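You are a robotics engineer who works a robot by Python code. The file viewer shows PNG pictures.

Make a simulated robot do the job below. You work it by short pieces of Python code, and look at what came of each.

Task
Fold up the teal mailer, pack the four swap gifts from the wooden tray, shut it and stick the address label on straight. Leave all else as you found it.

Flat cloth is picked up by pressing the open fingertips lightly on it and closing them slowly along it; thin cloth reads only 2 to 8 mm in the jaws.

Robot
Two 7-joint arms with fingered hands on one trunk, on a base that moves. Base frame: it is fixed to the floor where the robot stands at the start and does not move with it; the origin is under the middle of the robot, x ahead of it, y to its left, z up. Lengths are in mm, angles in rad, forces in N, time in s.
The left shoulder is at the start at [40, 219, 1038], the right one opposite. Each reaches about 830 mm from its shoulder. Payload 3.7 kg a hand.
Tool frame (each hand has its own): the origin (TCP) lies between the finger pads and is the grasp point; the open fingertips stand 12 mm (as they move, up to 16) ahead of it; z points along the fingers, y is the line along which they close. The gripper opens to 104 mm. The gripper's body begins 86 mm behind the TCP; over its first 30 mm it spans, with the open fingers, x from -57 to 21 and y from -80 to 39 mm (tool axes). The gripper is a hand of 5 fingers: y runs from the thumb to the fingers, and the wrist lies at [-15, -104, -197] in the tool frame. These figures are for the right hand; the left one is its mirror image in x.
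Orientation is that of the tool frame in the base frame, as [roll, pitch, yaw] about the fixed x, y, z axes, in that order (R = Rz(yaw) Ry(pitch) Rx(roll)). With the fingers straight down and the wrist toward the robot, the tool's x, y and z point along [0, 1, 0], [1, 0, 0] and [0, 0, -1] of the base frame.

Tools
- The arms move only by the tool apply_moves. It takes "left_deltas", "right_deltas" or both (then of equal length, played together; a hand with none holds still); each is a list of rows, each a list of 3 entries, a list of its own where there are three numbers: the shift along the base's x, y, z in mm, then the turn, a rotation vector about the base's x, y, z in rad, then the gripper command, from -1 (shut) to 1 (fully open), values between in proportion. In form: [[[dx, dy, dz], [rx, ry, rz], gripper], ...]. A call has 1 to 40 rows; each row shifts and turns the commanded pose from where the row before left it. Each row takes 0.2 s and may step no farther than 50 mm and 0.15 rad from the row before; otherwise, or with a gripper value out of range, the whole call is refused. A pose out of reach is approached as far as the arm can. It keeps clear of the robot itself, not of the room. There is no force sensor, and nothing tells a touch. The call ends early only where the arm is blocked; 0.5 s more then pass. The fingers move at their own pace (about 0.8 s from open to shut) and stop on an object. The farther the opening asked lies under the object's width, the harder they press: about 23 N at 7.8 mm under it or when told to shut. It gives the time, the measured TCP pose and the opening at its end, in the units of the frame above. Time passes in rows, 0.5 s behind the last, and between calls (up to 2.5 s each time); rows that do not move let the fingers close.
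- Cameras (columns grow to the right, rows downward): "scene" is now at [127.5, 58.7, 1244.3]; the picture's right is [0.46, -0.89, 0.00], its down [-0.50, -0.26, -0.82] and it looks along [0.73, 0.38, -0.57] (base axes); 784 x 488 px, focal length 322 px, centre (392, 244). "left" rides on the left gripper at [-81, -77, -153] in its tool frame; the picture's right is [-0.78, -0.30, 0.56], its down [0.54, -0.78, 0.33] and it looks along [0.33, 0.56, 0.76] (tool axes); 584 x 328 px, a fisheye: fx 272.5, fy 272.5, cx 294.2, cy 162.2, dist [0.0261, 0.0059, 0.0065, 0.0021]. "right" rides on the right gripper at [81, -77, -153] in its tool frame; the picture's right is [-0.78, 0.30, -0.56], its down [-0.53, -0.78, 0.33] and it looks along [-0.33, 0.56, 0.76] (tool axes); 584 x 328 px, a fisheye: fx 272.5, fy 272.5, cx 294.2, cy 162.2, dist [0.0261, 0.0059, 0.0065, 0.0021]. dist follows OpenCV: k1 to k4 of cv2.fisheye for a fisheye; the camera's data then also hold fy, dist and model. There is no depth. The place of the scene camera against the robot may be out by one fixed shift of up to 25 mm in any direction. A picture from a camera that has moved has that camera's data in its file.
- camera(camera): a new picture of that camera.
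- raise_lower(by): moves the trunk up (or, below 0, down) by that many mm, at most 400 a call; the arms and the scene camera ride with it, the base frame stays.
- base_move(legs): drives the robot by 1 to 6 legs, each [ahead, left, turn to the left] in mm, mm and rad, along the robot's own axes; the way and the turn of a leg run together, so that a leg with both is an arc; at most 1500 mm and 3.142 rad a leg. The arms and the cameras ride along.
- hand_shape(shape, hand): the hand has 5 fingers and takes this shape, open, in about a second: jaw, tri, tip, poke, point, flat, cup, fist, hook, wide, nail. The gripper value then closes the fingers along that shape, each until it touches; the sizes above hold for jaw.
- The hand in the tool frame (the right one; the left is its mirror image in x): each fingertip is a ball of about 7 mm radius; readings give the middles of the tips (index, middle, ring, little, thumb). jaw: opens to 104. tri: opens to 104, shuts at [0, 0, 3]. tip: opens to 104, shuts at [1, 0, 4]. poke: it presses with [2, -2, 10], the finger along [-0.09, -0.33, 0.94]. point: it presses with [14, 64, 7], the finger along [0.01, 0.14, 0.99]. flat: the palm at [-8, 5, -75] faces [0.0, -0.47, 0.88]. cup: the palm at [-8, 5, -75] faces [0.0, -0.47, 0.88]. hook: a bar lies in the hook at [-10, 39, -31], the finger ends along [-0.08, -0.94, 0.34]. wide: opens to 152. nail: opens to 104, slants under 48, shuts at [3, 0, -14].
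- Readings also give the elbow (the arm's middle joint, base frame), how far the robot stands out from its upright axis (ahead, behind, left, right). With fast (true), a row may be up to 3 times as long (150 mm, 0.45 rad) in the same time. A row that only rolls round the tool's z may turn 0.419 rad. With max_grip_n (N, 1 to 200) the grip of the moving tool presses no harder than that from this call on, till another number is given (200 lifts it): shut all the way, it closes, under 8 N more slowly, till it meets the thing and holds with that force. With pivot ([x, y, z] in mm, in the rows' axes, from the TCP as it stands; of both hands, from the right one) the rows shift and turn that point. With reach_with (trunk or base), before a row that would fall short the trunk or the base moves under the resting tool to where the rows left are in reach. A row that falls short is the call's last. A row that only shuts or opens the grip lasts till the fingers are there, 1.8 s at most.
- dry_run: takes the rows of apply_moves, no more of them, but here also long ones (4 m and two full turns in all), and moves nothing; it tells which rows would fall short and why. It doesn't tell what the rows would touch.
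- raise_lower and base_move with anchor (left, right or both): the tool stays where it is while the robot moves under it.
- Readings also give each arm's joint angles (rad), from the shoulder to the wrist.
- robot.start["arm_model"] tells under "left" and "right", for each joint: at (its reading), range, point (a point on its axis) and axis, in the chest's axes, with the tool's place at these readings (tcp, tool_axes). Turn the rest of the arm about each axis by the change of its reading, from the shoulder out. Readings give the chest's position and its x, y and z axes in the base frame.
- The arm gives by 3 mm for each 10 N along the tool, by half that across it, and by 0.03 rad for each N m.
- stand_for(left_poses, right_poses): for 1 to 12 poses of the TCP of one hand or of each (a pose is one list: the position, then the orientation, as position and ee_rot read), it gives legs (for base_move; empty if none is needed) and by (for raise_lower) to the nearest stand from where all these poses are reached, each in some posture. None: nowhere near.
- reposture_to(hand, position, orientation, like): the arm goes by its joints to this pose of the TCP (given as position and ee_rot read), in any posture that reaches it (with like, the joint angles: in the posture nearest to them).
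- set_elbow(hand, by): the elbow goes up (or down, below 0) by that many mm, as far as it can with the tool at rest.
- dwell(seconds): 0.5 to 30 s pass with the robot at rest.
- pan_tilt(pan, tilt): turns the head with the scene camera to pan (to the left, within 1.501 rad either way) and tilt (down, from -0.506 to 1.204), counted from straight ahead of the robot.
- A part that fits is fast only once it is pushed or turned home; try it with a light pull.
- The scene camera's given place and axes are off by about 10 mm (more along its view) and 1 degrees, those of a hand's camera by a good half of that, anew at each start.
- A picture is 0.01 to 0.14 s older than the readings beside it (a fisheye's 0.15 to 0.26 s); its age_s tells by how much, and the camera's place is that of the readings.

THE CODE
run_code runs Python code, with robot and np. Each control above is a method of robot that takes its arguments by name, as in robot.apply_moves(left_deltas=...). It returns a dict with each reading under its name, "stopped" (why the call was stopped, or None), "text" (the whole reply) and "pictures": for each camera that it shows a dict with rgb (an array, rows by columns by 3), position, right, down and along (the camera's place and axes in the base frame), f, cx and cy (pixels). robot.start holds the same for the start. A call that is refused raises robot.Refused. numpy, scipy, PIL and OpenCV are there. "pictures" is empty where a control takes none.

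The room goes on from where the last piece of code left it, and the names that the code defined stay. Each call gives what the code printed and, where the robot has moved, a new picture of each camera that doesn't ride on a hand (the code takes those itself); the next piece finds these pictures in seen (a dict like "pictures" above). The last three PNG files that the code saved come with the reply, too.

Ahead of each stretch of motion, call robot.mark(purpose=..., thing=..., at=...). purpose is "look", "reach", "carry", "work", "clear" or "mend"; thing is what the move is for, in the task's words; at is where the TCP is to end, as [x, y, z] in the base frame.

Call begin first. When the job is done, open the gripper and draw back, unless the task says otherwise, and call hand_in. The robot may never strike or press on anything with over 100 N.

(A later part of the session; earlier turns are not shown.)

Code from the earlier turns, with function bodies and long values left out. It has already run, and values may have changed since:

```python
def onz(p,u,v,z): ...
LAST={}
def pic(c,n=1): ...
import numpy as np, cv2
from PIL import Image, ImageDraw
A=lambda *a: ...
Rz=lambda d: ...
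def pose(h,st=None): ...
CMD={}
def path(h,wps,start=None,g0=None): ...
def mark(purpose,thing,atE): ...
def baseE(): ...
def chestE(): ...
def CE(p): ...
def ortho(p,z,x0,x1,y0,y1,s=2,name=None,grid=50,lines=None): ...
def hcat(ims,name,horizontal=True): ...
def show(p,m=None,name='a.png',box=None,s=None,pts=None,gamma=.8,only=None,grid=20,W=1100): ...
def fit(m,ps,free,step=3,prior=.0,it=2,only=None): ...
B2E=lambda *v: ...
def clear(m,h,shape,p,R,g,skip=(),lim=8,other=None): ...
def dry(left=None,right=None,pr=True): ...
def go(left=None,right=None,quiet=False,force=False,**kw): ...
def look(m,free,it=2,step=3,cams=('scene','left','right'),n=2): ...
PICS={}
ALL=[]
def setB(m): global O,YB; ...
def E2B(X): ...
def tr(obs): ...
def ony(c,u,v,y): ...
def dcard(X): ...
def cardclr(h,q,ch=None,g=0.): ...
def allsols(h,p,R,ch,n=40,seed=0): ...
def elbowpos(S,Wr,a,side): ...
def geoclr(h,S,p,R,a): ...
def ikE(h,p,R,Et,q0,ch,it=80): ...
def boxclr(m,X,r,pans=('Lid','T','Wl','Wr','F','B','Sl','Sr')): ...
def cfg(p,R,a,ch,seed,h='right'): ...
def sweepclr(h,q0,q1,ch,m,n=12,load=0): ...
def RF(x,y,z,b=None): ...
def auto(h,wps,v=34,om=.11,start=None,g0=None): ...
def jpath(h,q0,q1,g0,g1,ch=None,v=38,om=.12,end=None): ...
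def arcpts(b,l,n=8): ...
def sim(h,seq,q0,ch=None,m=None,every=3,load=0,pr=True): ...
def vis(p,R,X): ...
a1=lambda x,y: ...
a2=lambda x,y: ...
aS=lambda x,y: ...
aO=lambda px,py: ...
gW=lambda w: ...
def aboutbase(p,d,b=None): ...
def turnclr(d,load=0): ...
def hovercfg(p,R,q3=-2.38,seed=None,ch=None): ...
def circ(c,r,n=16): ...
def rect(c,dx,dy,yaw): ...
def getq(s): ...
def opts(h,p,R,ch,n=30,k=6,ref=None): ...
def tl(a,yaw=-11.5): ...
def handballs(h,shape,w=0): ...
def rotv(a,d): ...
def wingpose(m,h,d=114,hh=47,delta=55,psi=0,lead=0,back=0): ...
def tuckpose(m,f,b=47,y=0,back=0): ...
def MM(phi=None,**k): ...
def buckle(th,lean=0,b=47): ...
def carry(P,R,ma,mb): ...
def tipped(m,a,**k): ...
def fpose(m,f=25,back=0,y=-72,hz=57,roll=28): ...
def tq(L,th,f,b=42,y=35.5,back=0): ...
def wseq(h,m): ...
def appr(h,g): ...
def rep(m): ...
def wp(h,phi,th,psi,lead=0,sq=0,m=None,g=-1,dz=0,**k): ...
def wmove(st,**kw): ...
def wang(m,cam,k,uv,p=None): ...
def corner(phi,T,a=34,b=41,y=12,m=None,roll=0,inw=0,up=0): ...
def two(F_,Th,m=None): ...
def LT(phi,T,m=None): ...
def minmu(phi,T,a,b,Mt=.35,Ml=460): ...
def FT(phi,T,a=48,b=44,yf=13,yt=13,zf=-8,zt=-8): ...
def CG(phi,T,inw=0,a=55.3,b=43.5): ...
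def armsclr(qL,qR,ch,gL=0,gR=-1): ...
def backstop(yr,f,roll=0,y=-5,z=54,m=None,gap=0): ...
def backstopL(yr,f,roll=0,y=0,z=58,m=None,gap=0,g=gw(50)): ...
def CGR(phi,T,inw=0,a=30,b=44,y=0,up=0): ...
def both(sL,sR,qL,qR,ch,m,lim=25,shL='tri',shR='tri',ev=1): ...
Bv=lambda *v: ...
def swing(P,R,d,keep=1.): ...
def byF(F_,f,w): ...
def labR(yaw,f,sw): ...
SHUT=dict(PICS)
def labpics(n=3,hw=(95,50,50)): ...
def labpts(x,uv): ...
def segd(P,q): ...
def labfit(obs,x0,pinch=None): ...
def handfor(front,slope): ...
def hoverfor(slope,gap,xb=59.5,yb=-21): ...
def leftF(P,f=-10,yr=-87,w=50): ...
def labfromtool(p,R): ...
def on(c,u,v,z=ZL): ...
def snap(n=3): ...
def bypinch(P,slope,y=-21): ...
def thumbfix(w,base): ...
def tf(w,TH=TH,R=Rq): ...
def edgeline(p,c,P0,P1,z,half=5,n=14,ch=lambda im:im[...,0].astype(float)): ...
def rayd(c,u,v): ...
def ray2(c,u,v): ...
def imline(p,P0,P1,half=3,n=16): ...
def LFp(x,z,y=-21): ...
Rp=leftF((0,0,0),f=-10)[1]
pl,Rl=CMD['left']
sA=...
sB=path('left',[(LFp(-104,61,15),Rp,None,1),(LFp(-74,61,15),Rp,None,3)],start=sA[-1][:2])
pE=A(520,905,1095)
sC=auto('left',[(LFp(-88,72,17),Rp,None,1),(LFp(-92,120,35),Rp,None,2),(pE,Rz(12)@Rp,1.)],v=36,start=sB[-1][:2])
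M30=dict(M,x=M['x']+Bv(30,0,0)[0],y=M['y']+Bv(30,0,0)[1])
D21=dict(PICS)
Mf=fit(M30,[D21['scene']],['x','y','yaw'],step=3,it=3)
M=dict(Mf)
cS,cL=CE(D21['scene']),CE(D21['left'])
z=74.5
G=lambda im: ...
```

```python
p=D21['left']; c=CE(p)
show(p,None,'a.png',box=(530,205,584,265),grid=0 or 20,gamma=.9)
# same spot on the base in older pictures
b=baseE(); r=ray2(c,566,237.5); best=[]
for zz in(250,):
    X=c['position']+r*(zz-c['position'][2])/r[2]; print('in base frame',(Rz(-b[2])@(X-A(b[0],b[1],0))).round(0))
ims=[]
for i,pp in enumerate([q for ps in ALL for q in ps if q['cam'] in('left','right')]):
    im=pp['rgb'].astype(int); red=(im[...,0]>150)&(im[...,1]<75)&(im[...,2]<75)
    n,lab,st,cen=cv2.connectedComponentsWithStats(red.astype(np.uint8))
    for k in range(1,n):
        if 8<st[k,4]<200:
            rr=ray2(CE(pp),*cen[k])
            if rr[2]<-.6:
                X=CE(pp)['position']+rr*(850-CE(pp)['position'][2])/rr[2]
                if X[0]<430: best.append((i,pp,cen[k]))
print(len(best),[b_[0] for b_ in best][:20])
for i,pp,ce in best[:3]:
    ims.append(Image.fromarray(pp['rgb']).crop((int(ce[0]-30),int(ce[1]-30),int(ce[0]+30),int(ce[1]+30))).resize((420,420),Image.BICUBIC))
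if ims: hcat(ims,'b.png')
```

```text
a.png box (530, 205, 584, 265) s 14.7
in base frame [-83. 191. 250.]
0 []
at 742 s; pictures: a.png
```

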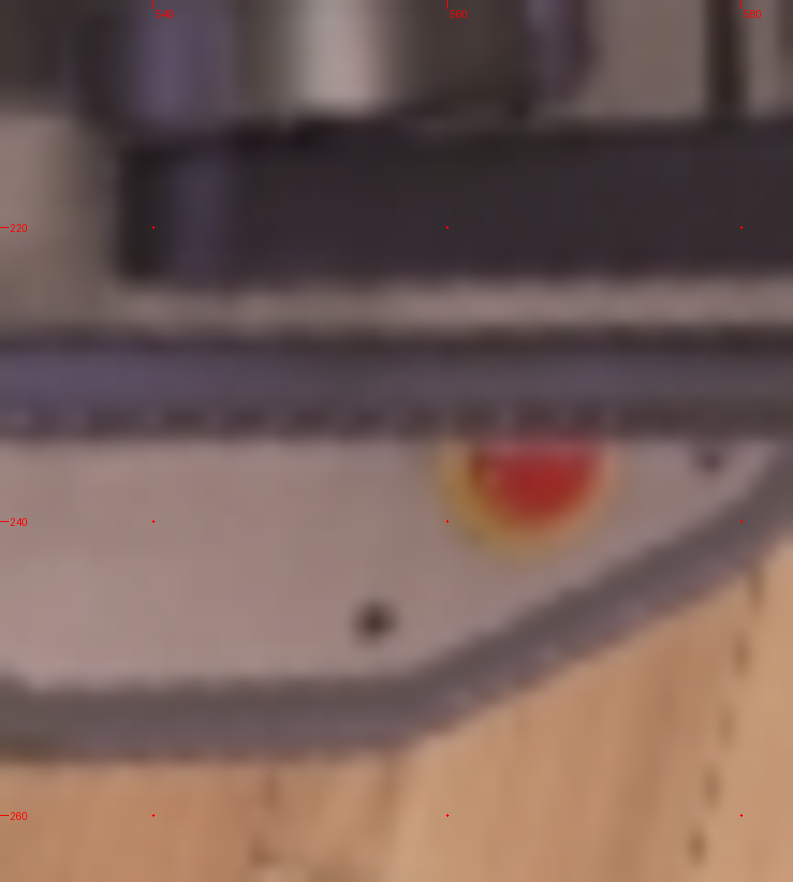

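Request:
hand_in()

```text
Handed in.
```

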